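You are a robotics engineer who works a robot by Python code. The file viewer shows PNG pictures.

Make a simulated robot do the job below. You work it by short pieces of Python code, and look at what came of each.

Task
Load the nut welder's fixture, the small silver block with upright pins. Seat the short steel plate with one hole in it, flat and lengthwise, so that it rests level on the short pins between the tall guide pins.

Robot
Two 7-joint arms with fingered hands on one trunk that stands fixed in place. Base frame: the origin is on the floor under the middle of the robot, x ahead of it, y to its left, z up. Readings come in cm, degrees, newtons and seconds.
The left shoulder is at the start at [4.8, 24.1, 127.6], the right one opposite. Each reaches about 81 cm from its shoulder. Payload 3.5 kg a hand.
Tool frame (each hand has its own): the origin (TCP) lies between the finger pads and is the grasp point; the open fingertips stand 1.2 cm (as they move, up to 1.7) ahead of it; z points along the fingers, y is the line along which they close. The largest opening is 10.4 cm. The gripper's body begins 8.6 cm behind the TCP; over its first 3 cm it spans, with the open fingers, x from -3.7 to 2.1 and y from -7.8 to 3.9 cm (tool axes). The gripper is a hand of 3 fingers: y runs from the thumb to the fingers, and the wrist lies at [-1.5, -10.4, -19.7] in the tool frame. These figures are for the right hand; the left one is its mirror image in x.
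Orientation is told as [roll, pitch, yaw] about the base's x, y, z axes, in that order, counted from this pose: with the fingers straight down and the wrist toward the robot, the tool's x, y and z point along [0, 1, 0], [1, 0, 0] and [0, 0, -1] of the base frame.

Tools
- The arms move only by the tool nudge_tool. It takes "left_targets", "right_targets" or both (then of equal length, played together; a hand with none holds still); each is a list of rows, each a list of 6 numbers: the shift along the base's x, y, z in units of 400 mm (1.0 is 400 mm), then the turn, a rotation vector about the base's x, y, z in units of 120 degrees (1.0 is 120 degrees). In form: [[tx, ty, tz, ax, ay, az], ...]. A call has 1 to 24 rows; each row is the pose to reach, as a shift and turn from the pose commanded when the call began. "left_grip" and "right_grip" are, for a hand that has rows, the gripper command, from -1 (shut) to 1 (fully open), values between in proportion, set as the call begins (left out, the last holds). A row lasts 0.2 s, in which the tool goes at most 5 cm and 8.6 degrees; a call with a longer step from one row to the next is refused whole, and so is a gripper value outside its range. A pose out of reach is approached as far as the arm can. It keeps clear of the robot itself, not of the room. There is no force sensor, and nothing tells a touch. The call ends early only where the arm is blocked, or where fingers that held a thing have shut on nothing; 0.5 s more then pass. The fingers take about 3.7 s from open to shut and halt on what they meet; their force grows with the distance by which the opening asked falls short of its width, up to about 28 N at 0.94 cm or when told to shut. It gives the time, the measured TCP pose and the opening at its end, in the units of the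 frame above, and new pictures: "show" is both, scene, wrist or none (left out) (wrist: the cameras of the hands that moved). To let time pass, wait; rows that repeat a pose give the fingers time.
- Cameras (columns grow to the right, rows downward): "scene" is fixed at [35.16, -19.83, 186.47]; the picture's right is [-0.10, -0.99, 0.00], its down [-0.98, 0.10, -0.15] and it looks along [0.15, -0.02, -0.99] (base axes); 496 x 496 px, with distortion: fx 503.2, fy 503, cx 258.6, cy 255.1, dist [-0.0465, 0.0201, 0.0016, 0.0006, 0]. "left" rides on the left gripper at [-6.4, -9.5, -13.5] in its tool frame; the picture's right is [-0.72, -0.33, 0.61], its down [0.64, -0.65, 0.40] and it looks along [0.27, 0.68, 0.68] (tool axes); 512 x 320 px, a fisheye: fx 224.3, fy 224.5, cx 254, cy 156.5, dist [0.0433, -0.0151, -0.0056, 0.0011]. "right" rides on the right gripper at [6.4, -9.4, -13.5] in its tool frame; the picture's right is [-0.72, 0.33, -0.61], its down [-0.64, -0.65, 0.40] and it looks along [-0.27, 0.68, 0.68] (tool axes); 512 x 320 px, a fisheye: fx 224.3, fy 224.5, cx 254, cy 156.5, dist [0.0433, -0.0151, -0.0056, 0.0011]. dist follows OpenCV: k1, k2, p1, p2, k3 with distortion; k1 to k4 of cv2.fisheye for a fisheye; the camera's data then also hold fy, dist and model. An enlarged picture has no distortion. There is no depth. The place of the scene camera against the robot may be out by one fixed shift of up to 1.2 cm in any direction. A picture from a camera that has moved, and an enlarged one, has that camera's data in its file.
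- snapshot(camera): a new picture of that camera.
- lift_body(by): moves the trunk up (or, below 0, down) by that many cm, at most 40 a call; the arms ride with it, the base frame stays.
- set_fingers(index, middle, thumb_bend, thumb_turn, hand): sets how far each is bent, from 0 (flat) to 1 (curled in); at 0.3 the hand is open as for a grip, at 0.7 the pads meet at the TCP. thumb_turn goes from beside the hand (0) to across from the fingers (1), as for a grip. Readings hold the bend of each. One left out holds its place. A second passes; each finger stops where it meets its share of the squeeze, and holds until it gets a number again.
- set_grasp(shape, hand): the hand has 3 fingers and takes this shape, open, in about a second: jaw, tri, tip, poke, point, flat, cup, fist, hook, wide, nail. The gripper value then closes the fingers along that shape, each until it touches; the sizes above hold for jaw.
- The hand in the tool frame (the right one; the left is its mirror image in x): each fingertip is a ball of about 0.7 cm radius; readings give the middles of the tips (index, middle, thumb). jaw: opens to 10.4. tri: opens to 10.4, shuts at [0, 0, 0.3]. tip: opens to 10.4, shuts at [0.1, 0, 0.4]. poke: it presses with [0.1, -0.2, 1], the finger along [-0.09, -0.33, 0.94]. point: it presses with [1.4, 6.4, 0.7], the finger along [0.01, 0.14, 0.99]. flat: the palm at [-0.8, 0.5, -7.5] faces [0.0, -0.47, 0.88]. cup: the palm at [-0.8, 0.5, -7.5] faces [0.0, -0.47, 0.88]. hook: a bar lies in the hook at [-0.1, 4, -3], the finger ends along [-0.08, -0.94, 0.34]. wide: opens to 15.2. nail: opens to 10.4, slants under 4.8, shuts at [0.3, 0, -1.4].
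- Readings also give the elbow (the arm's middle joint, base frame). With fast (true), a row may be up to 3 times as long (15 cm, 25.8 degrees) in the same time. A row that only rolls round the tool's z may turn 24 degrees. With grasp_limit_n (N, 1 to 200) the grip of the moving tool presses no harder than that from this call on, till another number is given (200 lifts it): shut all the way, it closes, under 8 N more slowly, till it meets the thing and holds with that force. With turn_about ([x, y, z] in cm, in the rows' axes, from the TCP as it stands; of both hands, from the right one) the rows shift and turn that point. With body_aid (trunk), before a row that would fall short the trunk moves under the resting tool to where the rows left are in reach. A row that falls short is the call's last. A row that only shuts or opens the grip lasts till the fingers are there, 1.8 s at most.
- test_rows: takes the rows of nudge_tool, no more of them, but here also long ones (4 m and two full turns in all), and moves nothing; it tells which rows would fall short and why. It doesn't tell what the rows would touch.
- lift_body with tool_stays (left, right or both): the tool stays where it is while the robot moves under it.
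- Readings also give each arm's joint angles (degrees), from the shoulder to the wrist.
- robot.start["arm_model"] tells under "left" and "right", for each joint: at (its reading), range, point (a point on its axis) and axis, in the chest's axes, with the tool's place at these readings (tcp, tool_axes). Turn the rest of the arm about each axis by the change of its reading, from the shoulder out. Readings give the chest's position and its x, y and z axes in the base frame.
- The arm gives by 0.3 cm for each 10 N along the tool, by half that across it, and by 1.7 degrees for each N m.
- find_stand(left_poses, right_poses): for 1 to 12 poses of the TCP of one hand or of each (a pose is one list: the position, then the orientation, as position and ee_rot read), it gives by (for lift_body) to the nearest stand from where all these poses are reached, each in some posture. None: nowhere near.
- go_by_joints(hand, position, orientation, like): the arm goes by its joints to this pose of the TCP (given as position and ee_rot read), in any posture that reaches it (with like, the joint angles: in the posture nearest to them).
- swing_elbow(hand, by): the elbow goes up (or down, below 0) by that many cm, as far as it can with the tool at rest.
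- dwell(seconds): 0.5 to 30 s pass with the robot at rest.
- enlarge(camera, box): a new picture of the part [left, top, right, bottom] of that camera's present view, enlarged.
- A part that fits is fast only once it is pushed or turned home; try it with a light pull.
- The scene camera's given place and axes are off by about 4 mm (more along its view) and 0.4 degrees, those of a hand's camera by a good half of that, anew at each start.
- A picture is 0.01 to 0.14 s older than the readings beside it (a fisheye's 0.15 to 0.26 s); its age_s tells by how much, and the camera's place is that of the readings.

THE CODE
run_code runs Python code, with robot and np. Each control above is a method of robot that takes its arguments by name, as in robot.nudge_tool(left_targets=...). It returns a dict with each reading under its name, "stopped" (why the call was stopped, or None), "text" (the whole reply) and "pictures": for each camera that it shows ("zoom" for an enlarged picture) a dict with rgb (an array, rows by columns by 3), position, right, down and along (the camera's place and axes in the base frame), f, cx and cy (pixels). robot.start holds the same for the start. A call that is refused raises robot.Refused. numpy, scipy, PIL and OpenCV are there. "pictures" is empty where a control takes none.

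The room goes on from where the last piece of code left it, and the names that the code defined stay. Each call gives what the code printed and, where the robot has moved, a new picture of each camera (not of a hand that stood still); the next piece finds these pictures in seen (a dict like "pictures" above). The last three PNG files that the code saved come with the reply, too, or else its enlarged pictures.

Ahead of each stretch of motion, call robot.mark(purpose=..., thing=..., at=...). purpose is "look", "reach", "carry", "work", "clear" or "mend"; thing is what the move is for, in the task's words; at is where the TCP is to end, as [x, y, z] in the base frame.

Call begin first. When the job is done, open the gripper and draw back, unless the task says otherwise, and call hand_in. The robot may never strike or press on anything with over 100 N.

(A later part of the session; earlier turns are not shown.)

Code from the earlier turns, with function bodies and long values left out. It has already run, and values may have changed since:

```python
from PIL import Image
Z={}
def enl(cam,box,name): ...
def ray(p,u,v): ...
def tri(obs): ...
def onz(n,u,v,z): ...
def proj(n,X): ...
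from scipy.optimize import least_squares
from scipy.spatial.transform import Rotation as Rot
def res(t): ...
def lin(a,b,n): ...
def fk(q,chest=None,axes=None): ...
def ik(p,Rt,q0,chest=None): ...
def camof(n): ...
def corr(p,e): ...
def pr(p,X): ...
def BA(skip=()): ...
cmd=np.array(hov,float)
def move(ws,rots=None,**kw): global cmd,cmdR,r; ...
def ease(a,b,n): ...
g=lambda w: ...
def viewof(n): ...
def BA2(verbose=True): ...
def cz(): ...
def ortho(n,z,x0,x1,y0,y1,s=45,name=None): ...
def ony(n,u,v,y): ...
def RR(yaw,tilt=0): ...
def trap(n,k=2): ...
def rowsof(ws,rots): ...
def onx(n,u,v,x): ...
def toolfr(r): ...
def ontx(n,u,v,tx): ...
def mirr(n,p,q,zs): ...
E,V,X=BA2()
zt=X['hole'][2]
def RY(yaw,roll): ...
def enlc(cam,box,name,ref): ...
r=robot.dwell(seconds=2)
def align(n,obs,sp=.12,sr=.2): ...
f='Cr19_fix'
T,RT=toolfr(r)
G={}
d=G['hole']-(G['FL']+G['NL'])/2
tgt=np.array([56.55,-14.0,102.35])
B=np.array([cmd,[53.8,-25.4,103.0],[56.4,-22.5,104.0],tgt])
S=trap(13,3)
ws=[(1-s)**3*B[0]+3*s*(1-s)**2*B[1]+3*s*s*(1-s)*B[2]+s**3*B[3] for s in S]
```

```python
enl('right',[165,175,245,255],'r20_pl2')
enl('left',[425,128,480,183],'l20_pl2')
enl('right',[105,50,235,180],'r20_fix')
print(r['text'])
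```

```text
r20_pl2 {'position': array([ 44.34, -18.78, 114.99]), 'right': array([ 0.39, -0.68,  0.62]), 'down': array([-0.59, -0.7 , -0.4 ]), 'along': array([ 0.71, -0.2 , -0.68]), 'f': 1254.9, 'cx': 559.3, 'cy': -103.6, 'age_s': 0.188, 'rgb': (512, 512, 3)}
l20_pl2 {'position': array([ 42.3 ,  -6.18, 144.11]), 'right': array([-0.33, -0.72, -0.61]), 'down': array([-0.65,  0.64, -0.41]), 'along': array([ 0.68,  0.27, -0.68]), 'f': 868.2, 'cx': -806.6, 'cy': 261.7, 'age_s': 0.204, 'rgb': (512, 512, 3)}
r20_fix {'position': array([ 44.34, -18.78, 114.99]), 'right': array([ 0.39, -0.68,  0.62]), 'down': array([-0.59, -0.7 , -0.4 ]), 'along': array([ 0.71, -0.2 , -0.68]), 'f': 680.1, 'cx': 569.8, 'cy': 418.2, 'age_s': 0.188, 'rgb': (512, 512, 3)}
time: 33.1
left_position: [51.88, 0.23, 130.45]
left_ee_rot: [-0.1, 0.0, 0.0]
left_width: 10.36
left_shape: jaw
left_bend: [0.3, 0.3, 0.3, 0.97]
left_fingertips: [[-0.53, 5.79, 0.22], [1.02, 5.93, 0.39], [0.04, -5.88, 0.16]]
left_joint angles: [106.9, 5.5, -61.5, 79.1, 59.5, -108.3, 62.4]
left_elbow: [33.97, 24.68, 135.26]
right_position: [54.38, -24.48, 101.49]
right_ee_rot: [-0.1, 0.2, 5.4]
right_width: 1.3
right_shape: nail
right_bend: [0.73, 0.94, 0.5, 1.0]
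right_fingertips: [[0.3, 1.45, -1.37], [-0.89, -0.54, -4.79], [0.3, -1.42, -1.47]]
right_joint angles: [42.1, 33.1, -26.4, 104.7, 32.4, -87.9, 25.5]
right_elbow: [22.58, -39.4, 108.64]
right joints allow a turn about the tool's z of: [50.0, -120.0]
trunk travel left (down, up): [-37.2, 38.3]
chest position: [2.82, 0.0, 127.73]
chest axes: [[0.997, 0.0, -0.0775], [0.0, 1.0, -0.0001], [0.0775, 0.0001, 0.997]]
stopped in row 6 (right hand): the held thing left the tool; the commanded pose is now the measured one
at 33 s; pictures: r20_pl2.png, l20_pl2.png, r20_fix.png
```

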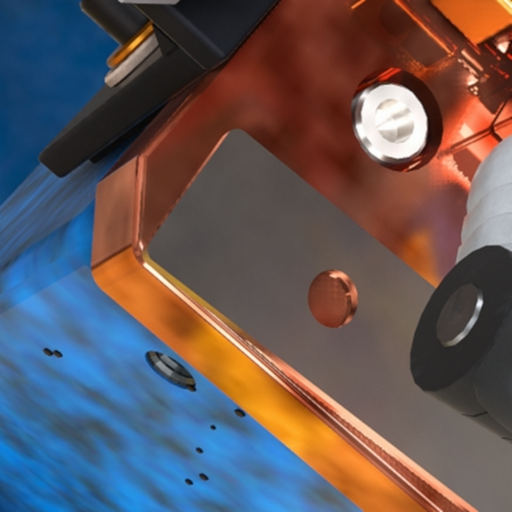

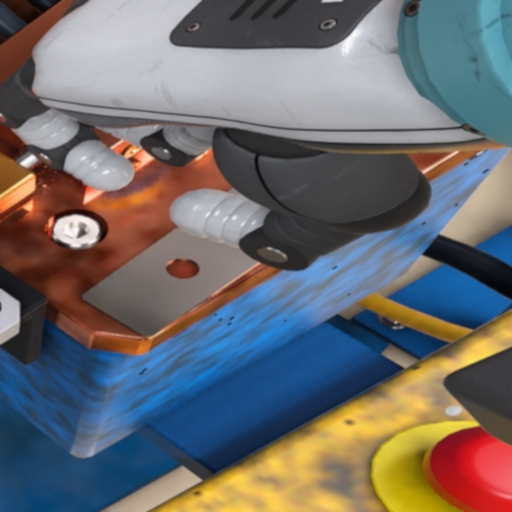

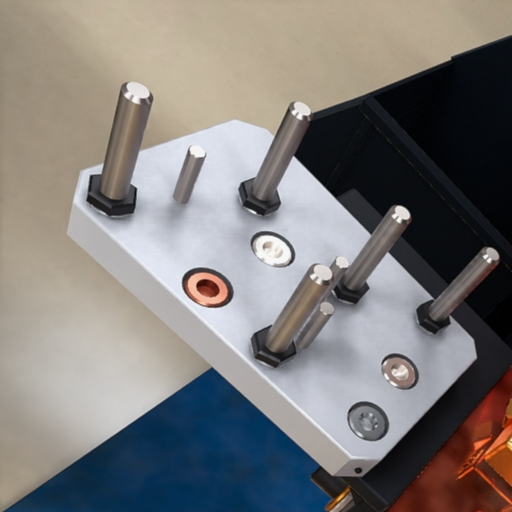

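```python
cz();f='Cr20_fix'
align('r20',[(f,X['T1'],138.5,91),(f,X['T2'],302,109),(f,X['T3'],401.5,212.5),(f,X['T4'],322,272),(f,X['T5'],490.5,254),(f,X['S1'],197.5,151),(f,X['S2'],341,262.5),(f,X['S3'],326.5,308.5),(f,X['red'],207.5,287.5),(f,X['w2'],399.5,371.5),(f,X['g'],368,421),('Cr20_pl2',X['boltL'],391,123)])
align('l20',[('Cl20_pl2',X['boltL'],77,231),('Cl20_fix',X['red'],181,308.5),('Cl20_fix',X['w1'],136,270.5),('Cl20_fix',X['w2'],234,204),('Cl20_fix',X['g'],286,229.5)],.08,.12)
for k,o in {'hole':[('Cl20_pl2',183,268),('Cr20_pl2',333,298.5)],'FL':[('Cl20_pl2',79,297),('Cr20_pl2',236,124)],'NL':[('Cl20_pl2',147,340),('Cr20_pl2',143,254)],
 'cu1':[('Cl20_pl2',92,334),('Cr20_pl2',138,156)],'cu2':[('Cl20_pl2',148,340),('Cr20_pl2',135,249)],'brk':[('Cl20_pl2',48,301),('Cr20_pl2',220,63)],'brk_low':[('Cl20_pl2',38,359),('Cr20_pl2',62,177)],
 'fixc1':[('Cl20_fix',323,243),('Cr20_fix',356,459)],'fixc2':[('Cl20_fix',323,226),('Cr20_fix',383,456)]}.items():
    x,e=tri(o);G[k]=x;print(k,x,e)
zt=G['hole'][2]
for pq in [((250,134),(435,288)),((170,275),(470,510))]:
    d=onz('Cr20_pl2',*pq[1],zt)-onz('Cr20_pl2',*pq[0],zt);print(np.degrees(np.arctan2(d[0],-d[1])))
print([onz('Cr20_pl2',u,v,zt-.18) for u,v in [(145,262),(440,510),(200,85)]])
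```

```text
r20 [-0.01  0.32  0.24  0.27 -0.02 -0.2 ] [-0.6 -0.2 -0.5  0.2  0.1  0.8  0.2  1.   1.2  0.5 -0.9  0.4  1.  -0.4
  0.4 -0.2 -0.1  0.3  0.5 -0.5  0.  -0.3 -0.4 -1. ]
Traceback (most recent call last):
  File "code53", line 4, in <module>
    align('l20',[('Cl20_pl2',X['boltL'],77,231),('Cl20_fix',X['red'],181,308.5),('Cl20_fix',X['w1'],136,270.5),('Cl20_fix',X['w2'],234,204),('Cl20_fix',X['g'],286,229.5)],.08,.12)
    ~~~~~^^^^^^^^^^^^^^^^^^^^^^^^^^^^^^^^^^^^^^^^^^^^^^^^^^^^^^^^^^^^^^^^^^^^^^^^^^^^^^^^^^^^^^^^^^^^^^^^^^^^^^^^^^^^^^^^^^^^^^^^^^^^^^^^^^^^^^^^^^^^^^^^^^^^^^^^^^^^^^^^^^^^^^^^^^
  File "code50", line 6, in align
    s=least_squares(f,np.zeros(6),loss='soft_l1');print(n,s.x,np.round(s.fun[:-6],1))
  File "code50", line 5, in f
    return np.r_[np.concatenate([(pr(corr(Z[m],e),Xk)-[u,v]) for m,Xk,u,v in obs]),e/([sp]*3+[sr]*3)]
                                          ~^^^
KeyError: 'Cl20_fix'
at 33 s; pictures: none, as the robot has not moved
```

```python
f='Cl20_pl'
align('l20',[('Cl20_pl2',X['boltL'],77,231),(f,X['red'],181,308.5),(f,X['w1'],136,270.5),(f,X['w2'],234,204),(f,X['g'],286,229.5)],.08,.12)
for k,o in {'hole':[('Cl20_pl2',183,268),('Cr20_pl2',333,298.5)],'FL':[('Cl20_pl2',79,297),('Cr20_pl2',236,124)],'NL':[('Cl20_pl2',147,340),('Cr20_pl2',143,254)],
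 'cu1':[('Cl20_pl2',92,334),('Cr20_pl2',138,156)],'cu2':[('Cl20_pl2',148,340),('Cr20_pl2',135,249)],'brk':[('Cl20_pl2',48,301),('Cr20_pl2',220,63)],'brk_low':[('Cl20_pl2',38,359),('Cr20_pl2',62,177)],
 'fixc1':[(f,323,243),('Cr20_fix',356,459)],'fixc2':[(f,323,226),('Cr20_fix',383,456)]}.items():
    x,e=tri(o);G[k]=x;print(k,x,e)
zt=G['hole'][2]
for pq in [((250,134),(435,288)),((170,275),(470,510))]:
    d=onz('Cr20_pl2',*pq[1],zt)-onz('Cr20_pl2',*pq[0],zt);print(np.degrees(np.arctan2(d[0],-d[1])))
print([onz('Cr20_pl2',u,v,zt-.18) for u,v in [(145,262),(440,510),(200,85)]])
r=robot.dwell(seconds=0.5);print(r['right_position'],r['right_ee_rot'])
print(robot.test_rows(right_targets=[[0]*6])['text'])
```

```text
l20 [-0.02 -0.01  0.05  0.02 -0.15 -0.01] [-0.7  0.5 -0.   0.2  0.5 -0.3  0.5 -0.4 -0.3 -0.1]
hole [ 53.02 -24.91  96.7 ] [0.01, 0.01]
FL [ 54.14 -21.95  96.65] [0.02, 0.02]
NL [ 51.63 -22.07  96.57] [0.05, 0.05]
cu1 [ 52.82 -21.14  96.37] [0.01, 0.01]
cu2 [ 51.51 -21.93  96.92] [0.01, 0.01]
brk [ 54.57 -21.07  96.94] [0.03, 0.03]
brk_low [ 54.64 -21.05  89.54] [0.05, 0.05]
fixc1 [ 54.11 -19.4   98.54] [0.05, 0.05]
fixc2 [ 54.57 -19.86  98.82] [0.04, 0.04]
2.556628949042527
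2.548309014230975
[array([ 51.62, -22.22,  96.52]), array([ 51.68, -28.31,  96.52]), array([ 54.31, -21.14,  96.52])]
[54.37, -24.49, 101.48] [-0.1, 0.2, 5.4]
every row is in reach
right fingertips at the last pose, as now bent (base frame): [[55.8, -23.9, 102.9], [54.1, -25.3, 106.2], [53.0, -24.2, 103.0]]
at 34 s; pictures: scene
```

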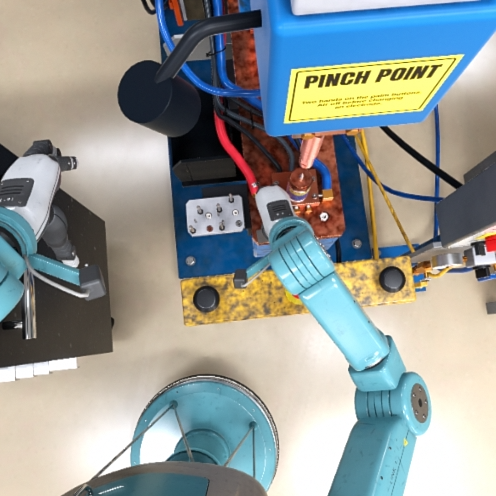

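```python
cmd=np.array([54.4,-24.42,101.5]);cmdR=Rot.from_euler('xyz',[-0.05,0.1,5.4],degrees=True)
def RP(yaw,pitch): return Rot.from_euler('z',yaw,degrees=True)*Rot.from_euler('y',pitch,degrees=True)
tgt=np.array([52.97,-25.2,95.4])
robot.mark(purpose='mend',thing='short steel plate with one hole',at=[float(x) for x in tgt])
S=trap(10,3);c0=cmd.copy()
ws=[c0+(tgt-c0)*[1-(1-s)**2.5,1-(1-s)**2.5,s] for s in S]
move(ws,[RP(5.4+(2.5-5.4)*s,-1.5*s) for s in S],right_grip=g(3.3),grasp_limit_n=10)
enl('right',[200,130,300,240],'r21_pl')
enl('left',[430,128,472,170],'l21_pl')
enl('right',[243,148,288,193],'r21_ix')
```

```text
stopped None t 36.0 cmd [ 52.97 -25.2   95.4 ]
position [53.07, -25.19, 95.77]
ee_rot [-0.2, -1.7, 2.7]
width 3.35
bend [0.7, 0.93, 0.5, 1.0]
fingertips [[0.22, 2.19, -1.51], [-0.86, -0.44, -4.7], [0.22, -2.47, -1.52]]
joint angles [32.1, 34.4, -26.4, 106.1, 26.2, -79.0, 28.7]
r21_pl {'position': array([ 42.92, -19.22, 108.87]), 'right': array([ 0.34, -0.7 ,  0.62]), 'down': array([-0.61, -0.67, -0.42]), 'along': array([ 0.72, -0.24, -0.66]), 'f': 992.6, 'cx': 275.2, 'cy': 119.7, 'age_s': 0.199, 'rgb': (512, 512, 3)}
l21_pl {'position': array([ 42.27,  -6.19, 144.11]), 'right': array([-0.32, -0.72, -0.61]), 'down': array([-0.65,  0.64, -0.41]), 'along': array([ 0.68,  0.27, -0.68]), 'f': 1164.7, 'cx': -1129.3, 'cy': 312.4, 'age_s': 0.215, 'rgb': (512, 512, 3)}
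r21_ix {'position': array([ 42.92, -19.22, 108.87]), 'right': array([ 0.34, -0.7 ,  0.62]), 'down': array([-0.61, -0.67, -0.42]), 'along': array([ 0.72, -0.24, -0.66]), 'f': 1910.0, 'cx': 156.1, 'cy': 135.1, 'age_s': 0.199, 'rgb': (512, 512, 3)}
at 36 s; pictures: scene, right, r21_pl.png, l21_pl.png, r21_ix.png
```

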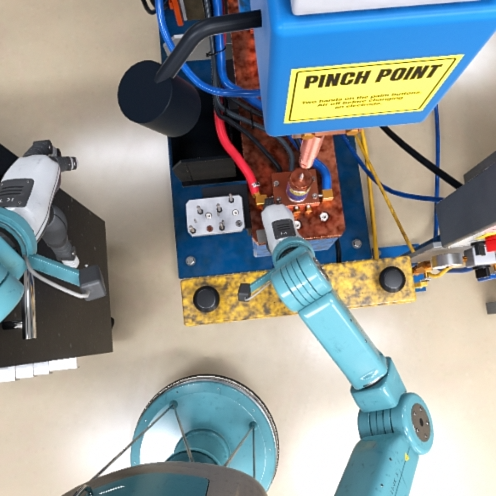

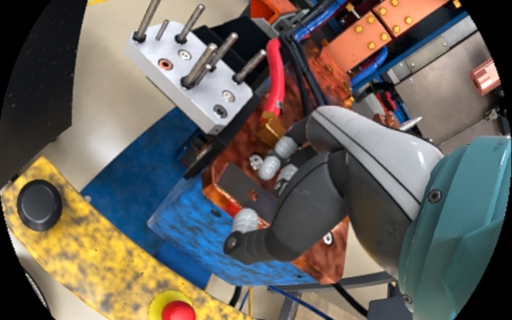

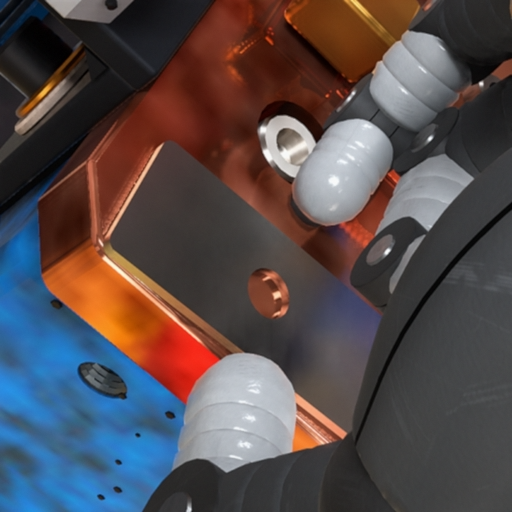

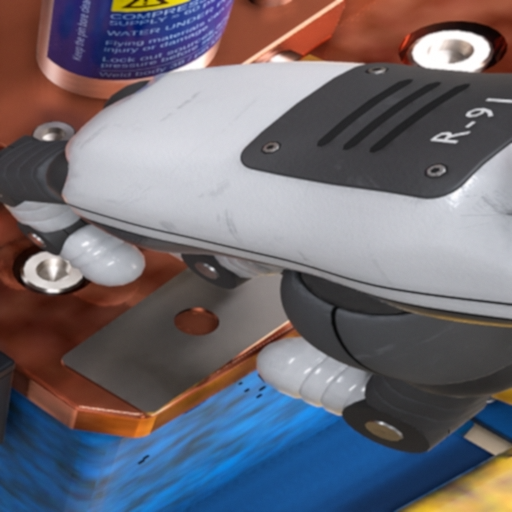

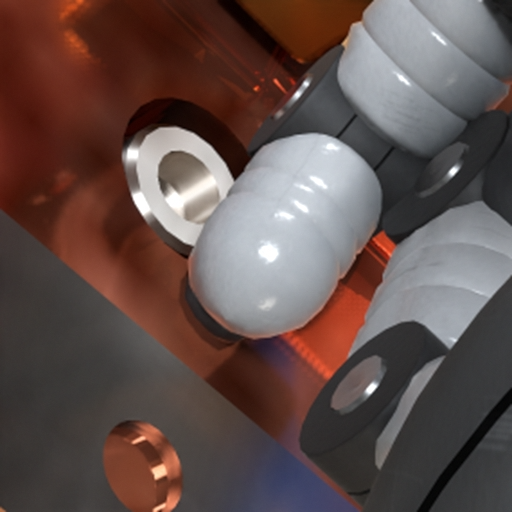

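```python
tgt=cmd+[-0.25,0,0]
robot.mark(purpose='mend',thing='short steel plate with one hole',at=[float(x) for x in tgt])
move(ease(cmd,tgt,3)+[tgt]*2,right_grip=g(1.6),grasp_limit_n=3)
enl('right',[200,130,300,240],'r22_pl')
enl('left',[430,128,472,170],'l22_pl')
enl('right',[235,155,285,205],'r22_ix')
```

```text
stopped None t 38.0 cmd [ 52.72 -25.2   95.4 ]
position [52.78, -25.13, 95.68]
ee_rot [0.1, -1.8, 2.5]
width 2.22
bend [0.72, 0.97, 0.5, 1.0]
fingertips [[0.3, 1.7, -1.49], [-0.91, -0.4, -5.31], [0.19, -1.89, -1.48]]
joint angles [31.5, 34.6, -26.2, 106.9, 26.0, -79.0, 29.1]
r22_pl {'position': array([ 42.61, -19.17, 108.83]), 'right': array([ 0.34, -0.71,  0.62]), 'down': array([-0.61, -0.67, -0.43]), 'along': array([ 0.72, -0.24, -0.66]), 'f': 992.6, 'cx': 275.2, 'cy': 119.7, 'age_s': 0.197, 'rgb': (512, 512, 3)}
l22_pl {'position': array([ 42.26,  -6.19, 144.12]), 'right': array([-0.32, -0.72, -0.61]), 'down': array([-0.65,  0.64, -0.41]), 'along': array([ 0.68,  0.27, -0.68]), 'f': 1164.7, 'cx': -1129.3, 'cy': 312.4, 'age_s': 0.214, 'rgb': (512, 512, 3)}
r22_ix {'position': array([ 42.61, -19.17, 108.83]), 'right': array([ 0.34, -0.71,  0.62]), 'down': array([-0.61, -0.67, -0.43]), 'along': array([ 0.72, -0.24, -0.66]), 'f': 1910.0, 'cx': 203.0, 'cy': 52.1, 'age_s': 0.197, 'rgb': (512, 512, 3)}
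at 38 s; pictures: scene, right, r22_pl.png, l22_pl.png, r22_ix.png
```

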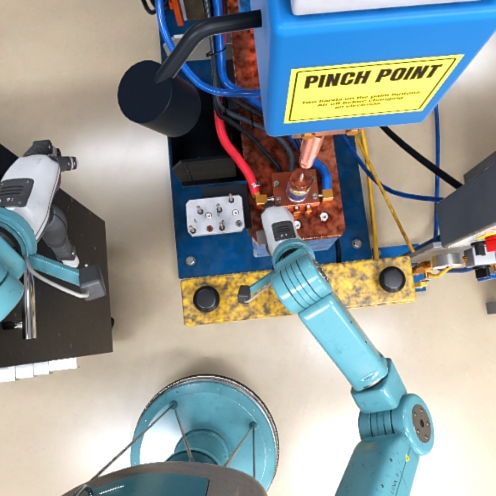

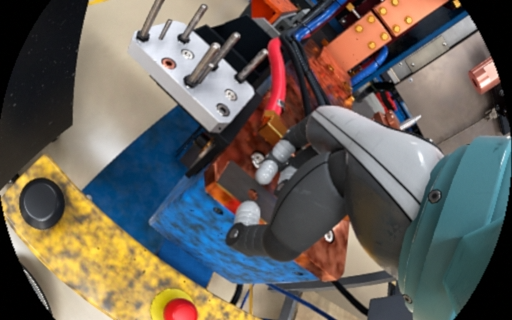

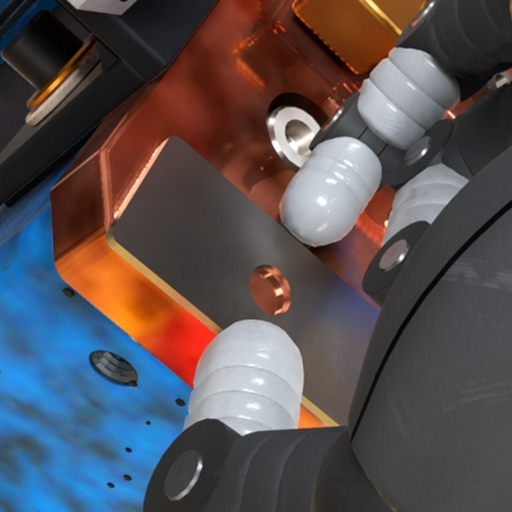

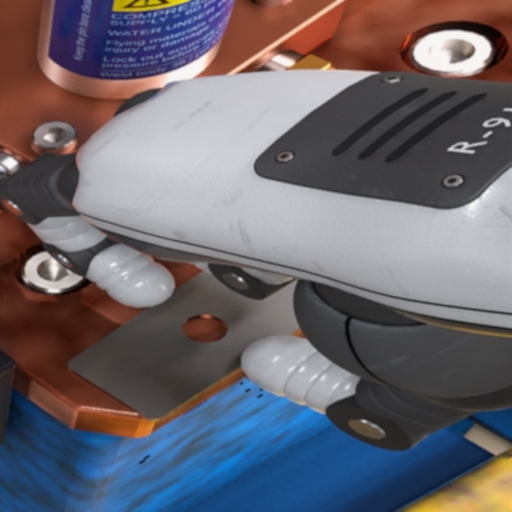

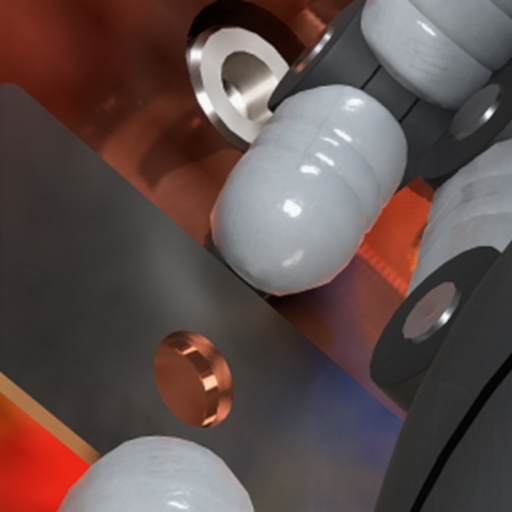

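```python
cz();align('l22',[('Cl22_pl',X['boltL'],53,271),('Cl22_pl',X['boltR'],455,49)],.08,.12)
h=onz('Cl22_pl',205,328,96.69);print('hole',h, onz('Cl22_pl',196.5,320.5,96.69))
h=G['hole']+h-onz('Cl22_pl',196.5,320.5,96.69)
ht=np.array([52.58,-24.06,h[2]]);off=cmd-h
S=trap(8,2);ws=[h+(ht-h)*s+Rot.from_euler('z',-19*s,degrees=True).apply(off) for s in S];print(ws[-1])
robot.mark(purpose='mend',thing='short steel plate with one hole',at=[float(x) for x in ws[-1]])
move(ws,[RP(2.5-19*s,-1.5) for s in S])
enl('right',[200,130,300,240],'r23_pl')
enl('left',[425,128,480,183],'l23_pl')
enl('scene',[230,195,300,265],'s23_pl')
```

```text
l22 [ 0.03 -0.    0.08 -0.04 -0.21  0.01] [ 2.5 -1.3 -1.   1. ]
hole [ 52.75 -24.79  96.69] [ 53.03 -24.85  96.69]
[ 52.44 -24.38  95.4 ]
stopped None t 39.8 cmd [ 52.44 -24.38  95.4 ]
position [52.56, -24.44, 95.59]
ee_rot [0.3, -2.0, -16.5]
width 2.23
bend [0.72, 0.97, 0.5, 1.0]
fingertips [[0.3, 1.7, -1.49], [-0.91, -0.4, -5.31], [0.17, -1.99, -1.44]]
joint angles [31.9, 27.6, -27.7, 107.9, 10.2, -90.6, 45.9]
r23_pl {'position': array([ 44.86, -15.66, 108.98]), 'right': array([ 0.09, -0.78,  0.62]), 'down': array([-0.79, -0.43, -0.43]), 'along': array([ 0.6 , -0.46, -0.66]), 'f': 992.6, 'cx': 275.2, 'cy': 119.7, 'age_s': 0.179, 'rgb': (512, 512, 3)}
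l23_pl {'position': array([ 42.25,  -6.19, 144.13]), 'right': array([-0.32, -0.72, -0.61]), 'down': array([-0.65,  0.64, -0.41]), 'along': array([ 0.68,  0.27, -0.68]), 'f': 868.2, 'cx': -806.6, 'cy': 261.7, 'age_s': 0.195, 'rgb': (512, 512, 3)}
s23_pl {'position': array([ 35.16, -19.83, 186.47]), 'right': array([-0.1 , -0.99,  0.  ]), 'down': array([-0.98,  0.1 , -0.15]), 'along': array([ 0.15, -0.02, -0.99]), 'f': 3557.0, 'cx': 202.7, 'cy': 425.6, 'age_s': 0.1, 'rgb': (496, 496, 3)}
at 40 s; pictures: scene, right, r23_pl.png, l23_pl.png, s23_pl.png
```

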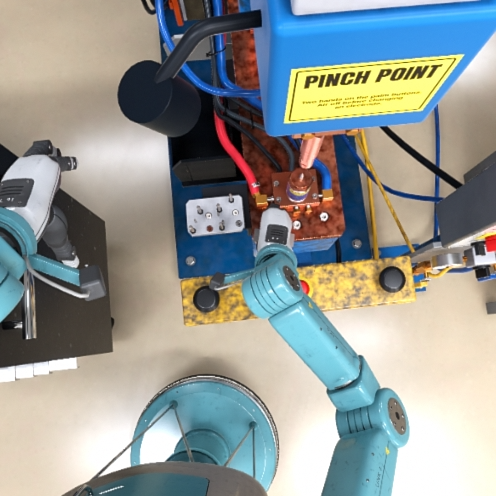

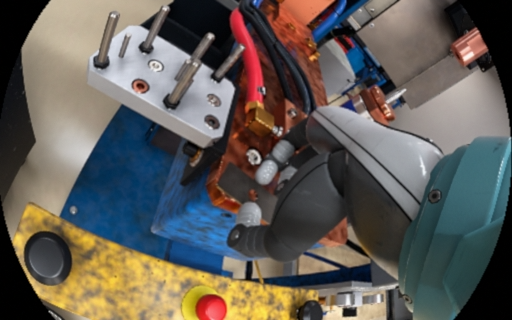

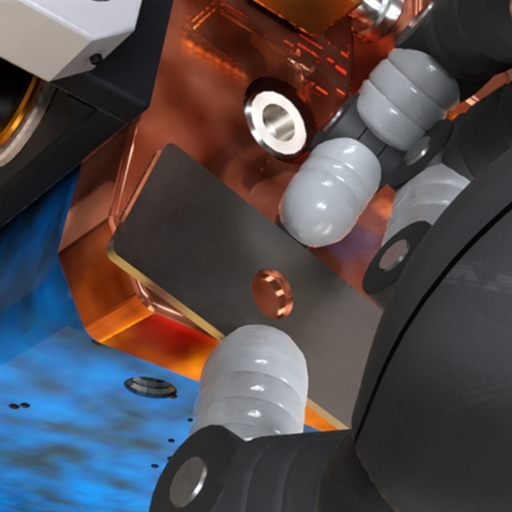

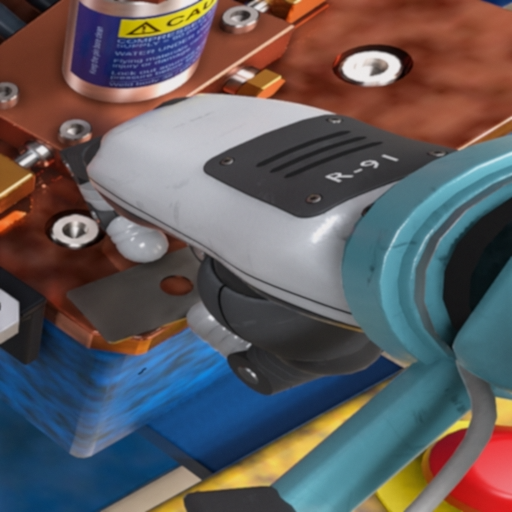

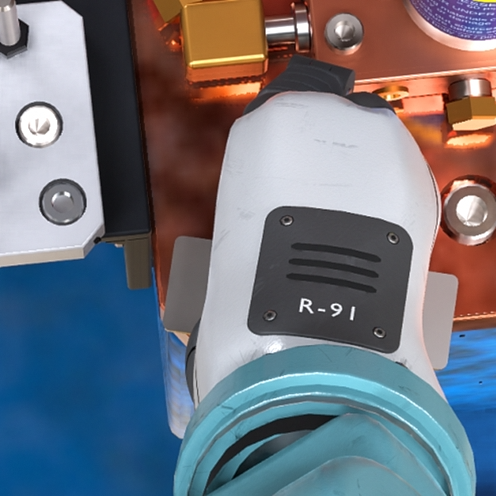

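```python
cz()
n='Cs23_pl'
align('s23',[(n,X['g'],63,201),(n,X['w2'],39,125)],.05,.05)
c4=np.array([onz(n,u,v,96.69) for u,v in [(175,235),(162,329),(459,274),(447,369)]]);print(c4,c4.mean(0))
d=c4[0]+c4[1]-c4[2]-c4[3];print(np.degrees(np.arctan2(-d[0],d[1])))
print('cu',[onz(n,u,v,96.54) for u,v in [(453,320),(496,316),(151,240),(156,290)]])
print('fix',[onz(n,u,v,98.46) for u,v in [(0,254),(84,246),(102,225)]],'brk',onz(n,149,228,96.97))
align('l23',[('Cl23_pl',X['boltL'],76,231),('Cl23_pl',X['boltR'],371,68)],.08,.12)
print([onz('Cl23_pl',u,v,96.69) for u,v in [(176,285),(64,291),(109,344)]])
Image.fromarray(Z['s23_pl']['rgb'][200:380,60:240]).resize((900,900),Image.BICUBIC).save('c1.png')
```

```text
s23 [-0.  0. -0.  0. -0.  0.] [-0.3  0.6  0.3 -0.6]
[[ 54.55 -21.72  96.69]
 [ 52.11 -21.13  96.69]
 [ 52.74 -28.94  96.69]
 [ 50.29 -28.33  96.69]] [ 52.42 -25.03  96.69]
-14.097475554972117
cu [array([ 51.58, -28.65,  96.54]), array([ 51.57, -29.77,  96.54]), array([ 54.51, -21.09,  96.54]), array([ 53.18, -21.08,  96.54])]
fix [array([ 54.15, -17.21,  98.46]), array([ 54.13, -19.36,  98.46]), array([ 54.62, -19.87,  98.46])] brk [ 54.74 -21.07  96.97]
l23 [-0.05 -0.    0.03  0.01 -0.15 -0.01] [-0.5  0.1  0.2 -0.1]
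[array([ 52.63, -24.26,  96.69]), array([ 54.58, -21.79,  96.69]), array([ 52.1 , -21.08,  96.69])]
at 40 s; pictures: c1.png
```

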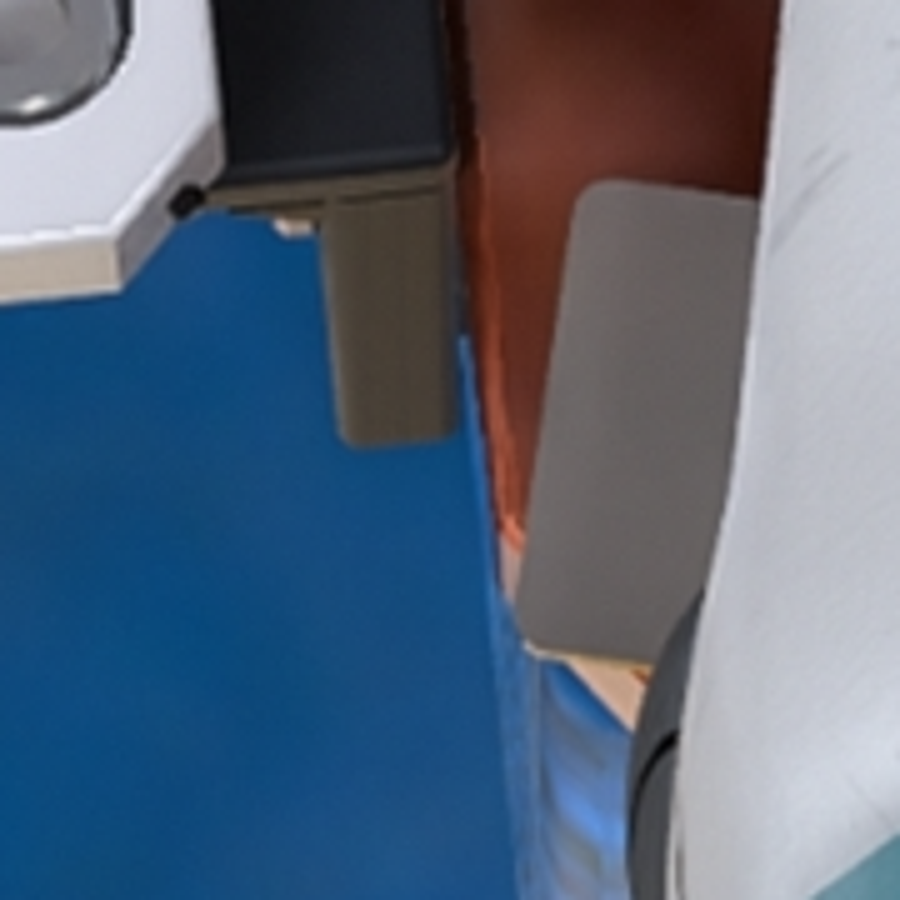

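```python
tgt=cmd+[-0.06,0.5,0]
robot.mark(purpose='mend',thing='short steel plate with one hole',at=[float(x) for x in tgt])
S=trap(3,1);c0=cmd.copy()
move([c0+(tgt-c0)*s for s in S],[RP(-16.5-3*s,-1.5) for s in S])
enl('scene',[230,195,300,265],'s24_pl')
enl('right',[200,130,300,240],'r24_pl')
```

```text
stopped None t 40.7 cmd [ 52.38 -23.88  95.4 ]
position [52.47, -23.99, 95.57]
ee_rot [0.0, -2.0, -19.4]
width 2.22
bend [0.72, 0.97, 0.5, 1.0]
fingertips [[0.3, 1.7, -1.49], [-0.91, -0.4, -5.31], [0.17, -1.99, -1.44]]
joint angles [32.4, 25.9, -28.6, 107.7, 7.5, -92.8, 48.3]
s24_pl {'position': array([ 35.16, -19.83, 186.47]), 'right': array([-0.1 , -0.99,  0.  ]), 'down': array([-0.98,  0.1 , -0.15]), 'along': array([ 0.15, -0.02, -0.99]), 'f': 3557.0, 'cx': 202.7, 'cy': 425.6, 'age_s': 0.083, 'rgb': (496, 496, 3)}
r24_pl {'position': array([ 45.28, -14.72, 108.82]), 'right': array([ 0.05, -0.78,  0.62]), 'down': array([-0.81, -0.39, -0.43]), 'along': array([ 0.58, -0.49, -0.65]), 'f': 992.6, 'cx': 275.2, 'cy': 119.7, 'age_s': 0.195, 'rgb': (512, 512, 3)}
at 41 s; pictures: scene, right, s24_pl.png, r24_pl.png
```

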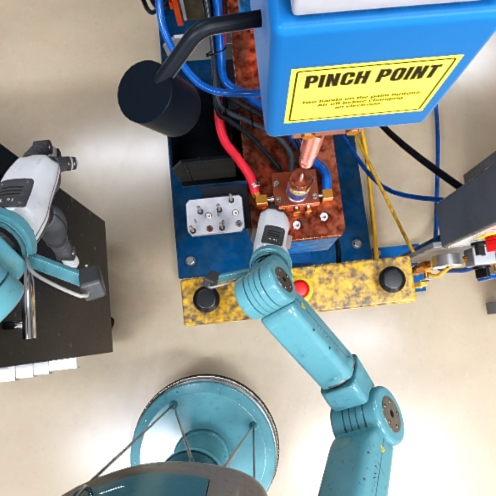

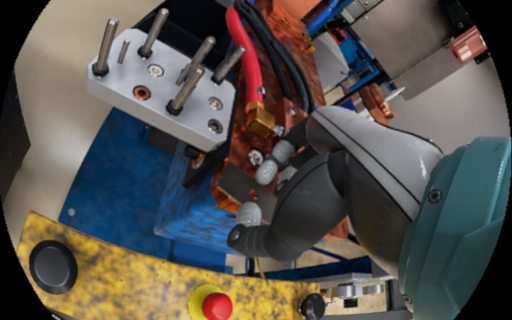

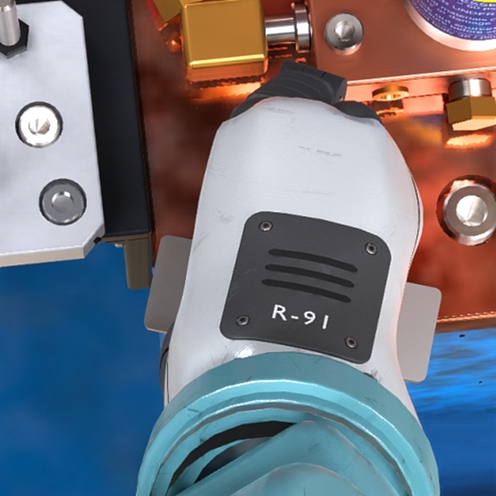

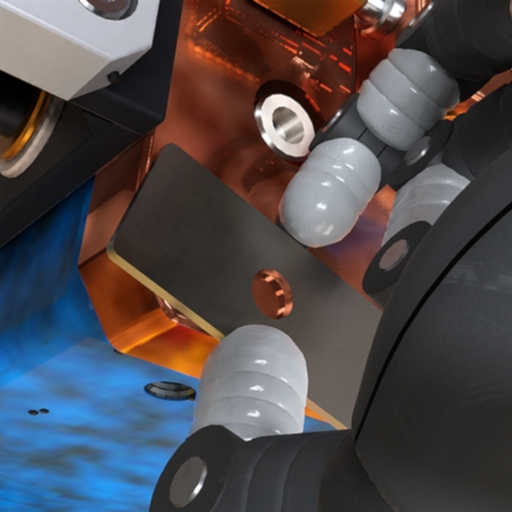

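```python
cz();n='Cs24_pl'
c4=np.array([onz(n,u,v,96.69) for u,v in [(160,234),(143,328),(442,289),(423,383)]]);print(c4.mean(0))
d=c4[0]+c4[1]-c4[2]-c4[3];th=np.degrees(np.arctan2(-d[0],d[1]));print(th)
from scipy.spatial.transform import Slerp
tgt=np.array([51.9,-24.45,100.2])
S=trap(14,2);sl=Slerp([0,1],Rot.concatenate([cmdR,RY(90+th,10)]))
c0=cmd.copy();c1=c0+[-0.05,0,1.6]
ws=[c0+[-0.03,0,0.7],c1]+[c1+(tgt-c1)*[s,s,1-(1-(i+1)/14)**4] for i,s in enumerate(S)]
rs=[cmdR,cmdR]+[sl(min(s,1)) for s in S]
print(robot.test_rows(right_targets=rowsof(ws+[[52,-24.4,96.6],[52,-24.4,103],[54,-19,104],[56.3,-14,104],[56.3,-14,100]],rs+[rs[-1]]*2+[RY(85,10),RY(90,10),RY(90,10)]))['text'])
robot.mark(purpose='mend',thing='short steel plate with one hole',at=[float(x) for x in tgt])
move([cmd],right_grip=g(3.05))
enl('right',[200,130,300,240],'r25_pl')
```

```text
[ 52.3  -24.54  96.69]
-17.32137896391112
every row is in reach
right fingertips at the last pose, as now bent (base frame): [[55.8, -12.2, 101.4], [56.3, -14.3, 105.4], [55.9, -15.8, 101.5]]
stopped None t 41.9 cmd [ 52.38 -23.88  95.4 ]
position [52.35, -23.7, 95.7]
ee_rot [0.0, -1.8, -19.4]
width 3.09
bend [0.71, 0.97, 0.5, 1.0]
fingertips [[0.2, 2.13, -1.62], [-0.91, -0.4, -5.31], [0.16, -2.37, -1.6]]
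joint angles [32.3, 25.8, -28.7, 107.7, 7.4, -93.0, 48.4]
r25_pl {'position': array([ 45.18, -14.43, 108.8 ]), 'right': array([ 0.05, -0.78,  0.62]), 'down': array([-0.82, -0.39, -0.43]), 'along': array([ 0.58, -0.49, -0.66]), 'f': 992.6, 'cx': 275.2, 'cy': 119.7, 'age_s': 0.178, 'rgb': (512, 512, 3)}
at 42 s; pictures: scene, right, r25_pl.png
```

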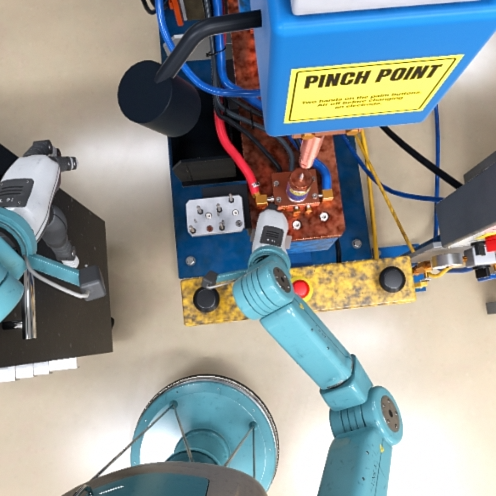

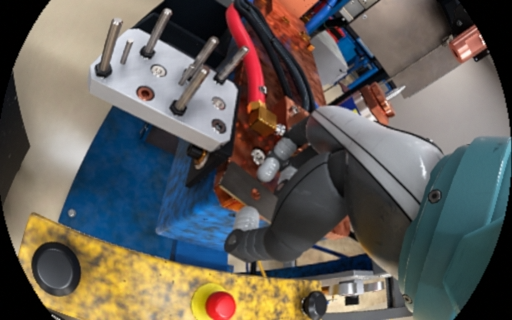

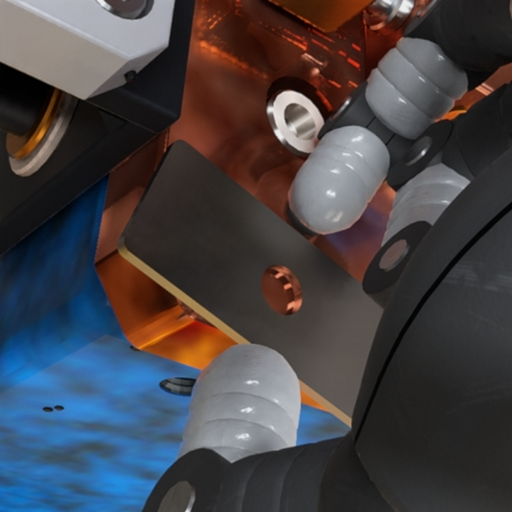

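```python
ws[0]=c0+[0,0,0.8];ws[1]=c0+[0,0,1.8]
robot.mark(purpose='reach',thing='short steel plate with one hole',at=[float(x) for x in tgt])
move(ws,rs,right_grip=g(9.5),grasp_limit_n=10)
if r['stopped'] is None:
    r=robot.set_grasp(shape='tip',hand='right');print(r['stopped'],r['right_position'],r['right_ee_rot'],r['right_width'],r['right_fingertips'])
enl('right',[180,120,300,280],'r26_pl')
enl('left',[425,128,480,183],'l26_pl')
enl('scene',[220,190,310,280],'s26_pl')
```

```text
stopped None t 45.6 cmd [ 51.9  -24.45 100.2 ]
position [51.92, -24.44, 100.22]
ee_rot [-10.2, -0.1, 72.7]
width 9.57
bend [0.33, 0.93, 0.33, 0.98]
fingertips [[-0.06, 5.41, 0.37], [-0.87, -0.37, -4.79], [0.05, -5.63, 0.38]]
joint angles [45.2, 41.9, -29.1, 93.4, 75.2, -78.4, -48.8]
None [51.92, -24.42, 100.26] [-10.1, -0.1, 72.6] 9.36 [[0.0, 5.78, 0.32], [-0.87, -0.37, -4.79], [0.0, -5.91, 0.22]]
r26_pl {'position': array([ 40.93, -30.88, 112.42]), 'right': array([0.67, 0.13, 0.73]), 'down': array([ 0.47, -0.83, -0.29]), 'along': array([ 0.57,  0.54, -0.62]), 'f': 642.1, 'cx': 303.5, 'cy': 108.6, 'age_s': 0.178, 'rgb': (512, 512, 3)}
l26_pl {'position': array([ 42.3 ,  -6.2 , 144.11]), 'right': array([-0.33, -0.72, -0.61]), 'down': array([-0.65,  0.64, -0.41]), 'along': array([ 0.68,  0.27, -0.68]), 'f': 868.2, 'cx': -806.6, 'cy': 261.7, 'age_s': 0.2, 'rgb': (512, 512, 3)}
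s26_pl {'position': array([ 35.16, -19.83, 186.47]), 'right': array([-0.1 , -0.99,  0.  ]), 'down': array([-0.98,  0.1 , -0.15]), 'along': array([ 0.15, -0.02, -0.99]), 'f': 2768.8, 'cx': 212.7, 'cy': 358.8, 'age_s': 0.101, 'rgb': (496, 496, 3)}
at 48 s; pictures: scene, right, r26_pl.png, l26_pl.png, s26_pl.png
```

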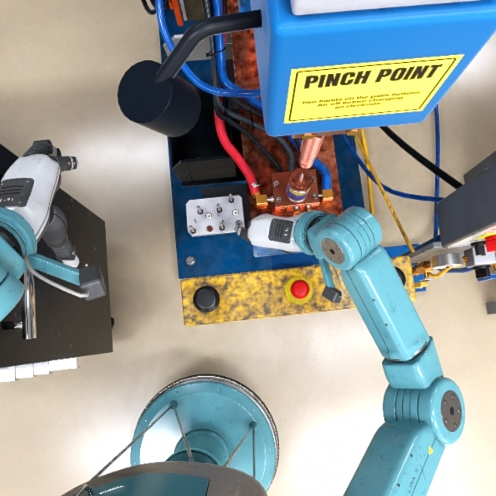

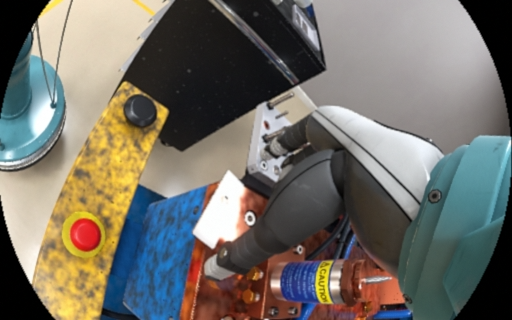

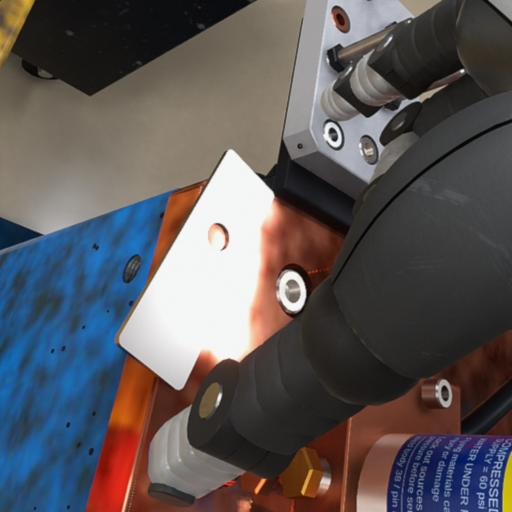

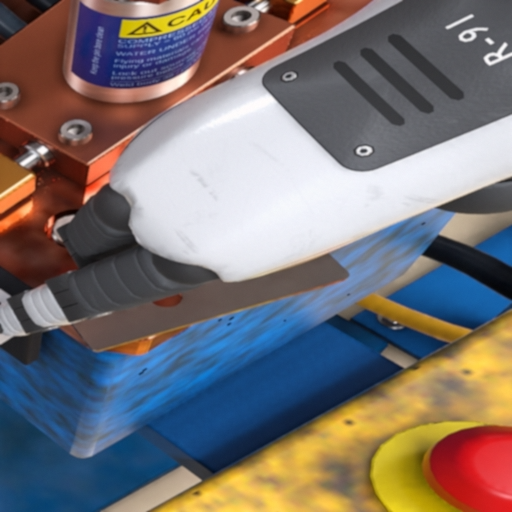

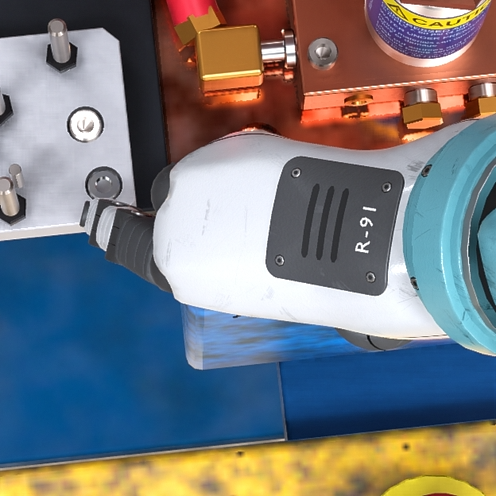

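```python
cz();n='Cr26_pl';raw=dict(Z[n])
align('r26',[(n,X['boltL'],292,293),(n,X['g'],333,134),(n,X['w2'],368.5,149.5),(n,X['red'],341,19),(n,np.array([58.97,-26.57,98.82]),445,393)])
align('l26',[('Cl26_pl',np.array([58.97,-26.57,98.82]),76,128)],.08,.12)
Zr=Z[n];T,RT=toolfr(r)
def totool(x,Za,Zb):
    A=np.array([Za['right'],Za['down'],Za['along']]);B=np.array([Zb['right'],Zb['down'],Zb['along']])
    return Zb['position']+np.linalg.solve(B,A@(x-Za['position']))
q=[onz(n,u,v,96.69) for u,v in [(219,236),(231,146),(117,343),(180,393),(276,196)]];print(np.array(q))
print(tri([(n,231,146),('Cl26_pl',95,354)]),tri([(n,117,343),('Cl26_pl',353,277)]))
c=np.mean(q[1:],0);print(c,'in reading frame',totool(c,Zr,raw))
d=q[1]-q[2];print(np.degrees(np.arctan2(-d[0],d[1])))
print('edge',[onz(n,u,v,96.54) for u,v in [(157,385),(128,510)]])
```

```text
r26 [-0.02 -0.01  0.35  0.07  0.01  0.16] [ -0.3   0.4   1.6   0.6   2.    0.7  -0.4  -0.5 -53.3 -10.9]
l26 [-0.04  0.02  0.04 -0.03 -0.17  0.02] [-0.2  0.1]
[[ 52.52 -23.58  96.69]
 [ 52.24 -20.45  96.69]
 [ 50.02 -27.49  96.69]
 [ 52.32 -28.23  96.69]
 [ 54.6  -21.29  96.69]]
(array([ 52.12, -20.46,  96.73]), [0.09, 0.09]) (array([ 49.91, -27.5 ,  96.82]), [0.03, 0.03])
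[ 52.29 -24.36  96.69] in reading frame [ 52.13 -24.59  96.92]
-17.554943555908906
edge [array([ 51.62, -28.16,  96.54]), array([ 51.63, -31.04,  96.54])]
at 48 s; pictures: none, as the robot has not moved
```

```python
cz();n='Cr26_pl';raw=dict(Z[n])
align('r26',[(n,X['boltL'],292,293),(n,X['g'],333,134),(n,X['w2'],368.5,149.5),(n,X['red'],341,19)])
align('l26',[('Cl26_pl',np.array([58.97,-26.57,98.82]),76,128)],.08,.12)
Zr=Z[n]
q=[onz(n,u,v,96.69) for u,v in [(219,236),(231,146),(117,343),(180,393),(276,196)]];print(np.array(q))
print(tri([(n,231,146),('Cl26_pl',95,354)]),tri([(n,117,343),('Cl26_pl',353,277)]))
c=np.mean(q[1:],0);print(c,'in reading frame',totool(c,Zr,raw))
print('edge',[onz(n,u,v,96.54) for u,v in [(157,385),(128,510)]])
print('idx ball',tri([('Cr26_pl',336,104),('Cs26_pl',103,216)]),T+RT@r['right_fingertips'][0])
```

```text
r26 [ 0.   -0.03  0.1   0.02  0.    0.05] [-0.9 -1.9  0.9  0.3  0.9  0.3 -0.9  0.3]
l26 [-0.04  0.02  0.04 -0.03 -0.17  0.02] [-0.2  0.1]
[[ 52.52 -23.64  96.69]
 [ 52.23 -20.48  96.69]
 [ 49.99 -27.59  96.69]
 [ 52.32 -28.34  96.69]
 [ 54.62 -21.33  96.69]]
(array([ 52.13, -20.47,  96.7 ]), [0.09, 0.09]) (array([ 49.95, -27.57,  96.69]), [0.05, 0.05])
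[ 52.29 -24.43  96.69] in reading frame [ 52.26 -24.52  96.74]
edge [array([ 51.62, -28.28,  96.54]), array([ 51.63, -31.18,  96.54])]
idx ball (array([ 54.01, -18.82,  99.7 ]), [0.02, 0.02]) [ 53.7  -18.92  99.96]
at 48 s; pictures: none, as the robot has not moved
```

```python
u=np.array([0.30,0.954,0]);nn=np.array([-0.954,0.30,0])
tgt=np.array([52.26,-24.5,97.9])+0.42*nn+0.0*u
robot.mark(purpose='reach',thing='short steel plate with one hole',at=[float(x) for x in tgt])
c0=cmd.copy()
move([c0+(tgt-c0)*s for s in (0.04,0.12,0.22,0.35,0.55,0.8,0.95,1)],right_grip=g(8.1))
enl('right',[190,125,300,280],'r27_pl')
enl('left',[415,135,465,185],'l27_pl')
enl('scene',[225,205,275,255],'s27_pl')
```

```text
stopped None t 50.6 cmd [ 51.86 -24.37  97.9 ]
position [52.01, -24.25, 97.88]
ee_rot [-10.1, 0.0, 72.6]
width 8.42
bend [0.38, 0.93, 0.38, 0.99]
fingertips [[-0.02, 4.8, 0.3], [-0.87, -0.37, -4.79], [0.01, -4.75, 0.3]]
joint angles [42.8, 41.4, -29.6, 92.4, 74.1, -75.9, -50.4]
r27_pl {'position': array([ 40.73, -30.73, 110.11]), 'right': array([0.67, 0.13, 0.73]), 'down': array([ 0.47, -0.83, -0.29]), 'along': array([ 0.57,  0.54, -0.62]), 'f': 668.1, 'cx': 287.3, 'cy': 96.4, 'age_s': 0.185, 'rgb': (512, 512, 3)}
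l27_pl {'position': array([ 42.29,  -6.2 , 144.12]), 'right': array([-0.33, -0.72, -0.61]), 'down': array([-0.65,  0.64, -0.41]), 'along': array([ 0.68,  0.27, -0.68]), 'f': 1087.8, 'cx': -927.2, 'cy': 231.9, 'age_s': 0.201, 'rgb': (512, 512, 3)}
s27_pl {'position': array([ 35.16, -19.83, 186.47]), 'right': array([-0.1 , -0.99,  0.  ]), 'down': array([-0.98,  0.1 , -0.15]), 'along': array([ 0.15, -0.02, -0.99]), 'f': 4980.9, 'cx': 333.3, 'cy': 496.8, 'age_s': 0.072, 'rgb': (496, 496, 3)}
at 51 s; pictures: scene, right, r27_pl.png, l27_pl.png, s27_pl.png
```

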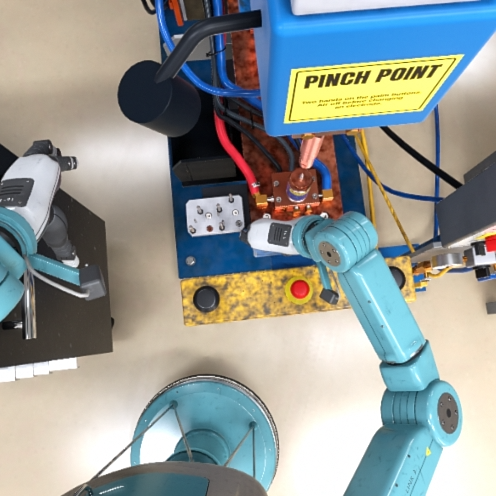

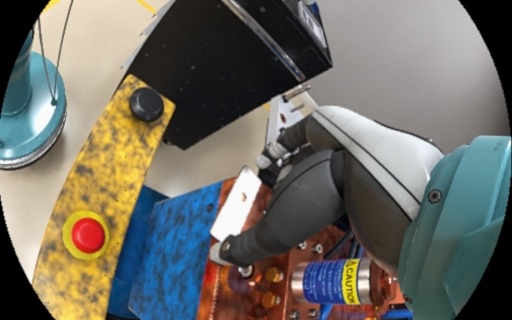

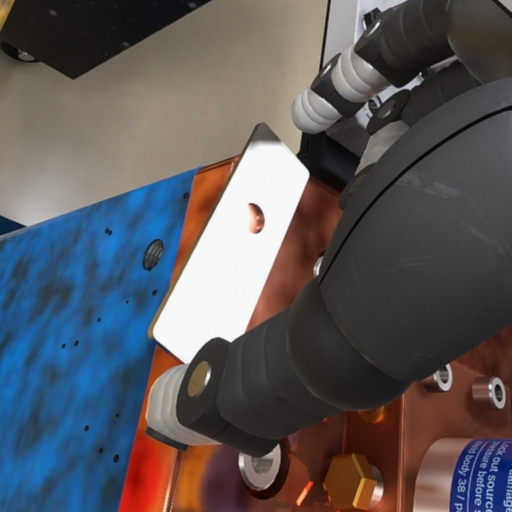

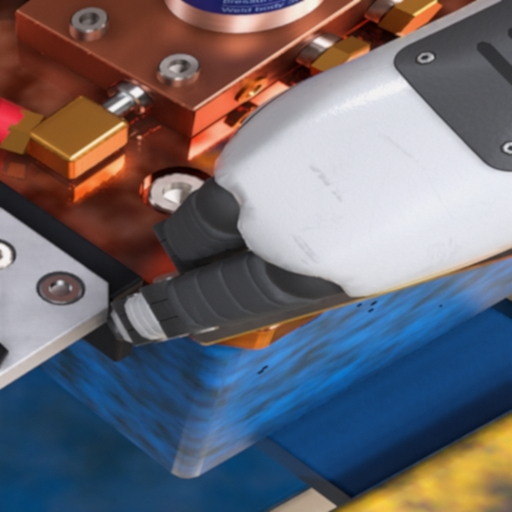

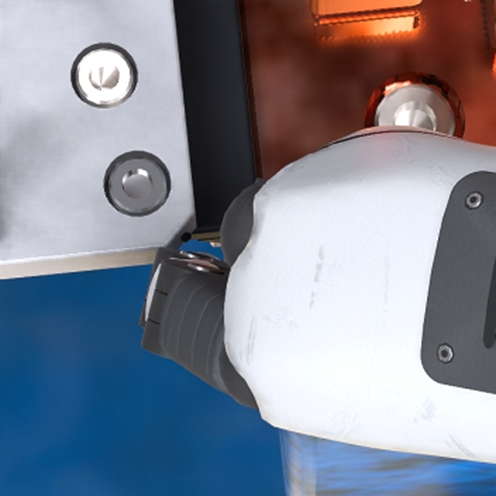

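```python
cz();n='Cr27_pl';raw=dict(Z[n])
PL={'NL':q[1],'NR':q[2],'FR':q[3],'FL':q[4]}
align('r27',[(n,q[1],263,120),(n,q[2],150,334),(n,q[4],312,173),(n,np.array([58.97,-26.57,98.82]),497,394)])
align('l27',[('Cl27_pl',np.array([58.97,-26.57,98.82]),179,66),('Cl27_pl',X['g'],60,288)],.08,.12)
align('s27',[('Cs27_pl',X['g'],137,183),('Cs27_pl',X['w2'],104,75)],.05,.05)
T,RT=toolfr(r)
for k,o in {'dipA':[('Cs27_pl',158,247),('Cl27_pl',110,302)],'dipB':[('Cs27_pl',139,323),('Cl27_pl',131,343)]}.items():print(k,*tri(o))
print('DIP far corner',onz('Cs27_pl',158,247,99.4),onz('Cs27_pl',139,323,99.2),'fix corner',onz('Cs27_pl',162,247,98.46))
for t in r['right_fingertips']:print(T+RT@t)
# tool pose from the aligned camera
camT=np.array([6.4,-9.4,-13.5])
p0=Z['r27_pl'];Tc=totool(p0['position']-RT@camT,raw,Z[n]);print('TCP by camera',Tc)
for t in r['right_fingertips']:
    b=Tc+RT@t;print(b,(b-c)@u,(b-c)@nn)
```

```text
r27 [ 0.06  0.13  0.25  0.12 -0.06 -0.03] [  1.2  -2.    0.2   3.8   0.1   1.7 -53.3 -14.8]
l27 [-0.01 -0.01  0.05 -0.02 -0.18 -0.03] [-0.8  0.5  0.6 -0.6]
s27 [-0.  0. -0. -0. -0.  0.] [-0.2  0.1  0.1 -0.1]
dipA [ 53.93 -19.2   99.36] [0.01, 0.01]
dipB [ 52.71 -18.72  98.93] [0.05, 0.05]
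DIP far corner [ 53.91 -19.21  99.4 ] [ 52.61 -18.72  99.2 ] fix corner [ 54.11 -19.27  98.46]
[ 53.51 -19.69  97.59]
[ 51.92 -24.61 102.75]
[ 50.63 -28.8   97.58]
TCP by camera [ 52.03 -24.29  97.78]
[ 53.54 -19.73  97.49] 4.8619767246177386 0.22463332474849035
[ 51.94 -24.65 102.65] -0.3083756815445792 0.27532173128117204
[ 50.65 -28.83  97.49] -4.688601662745671 0.2447425235513971
at 51 s; pictures: none, as the robot has not moved
```

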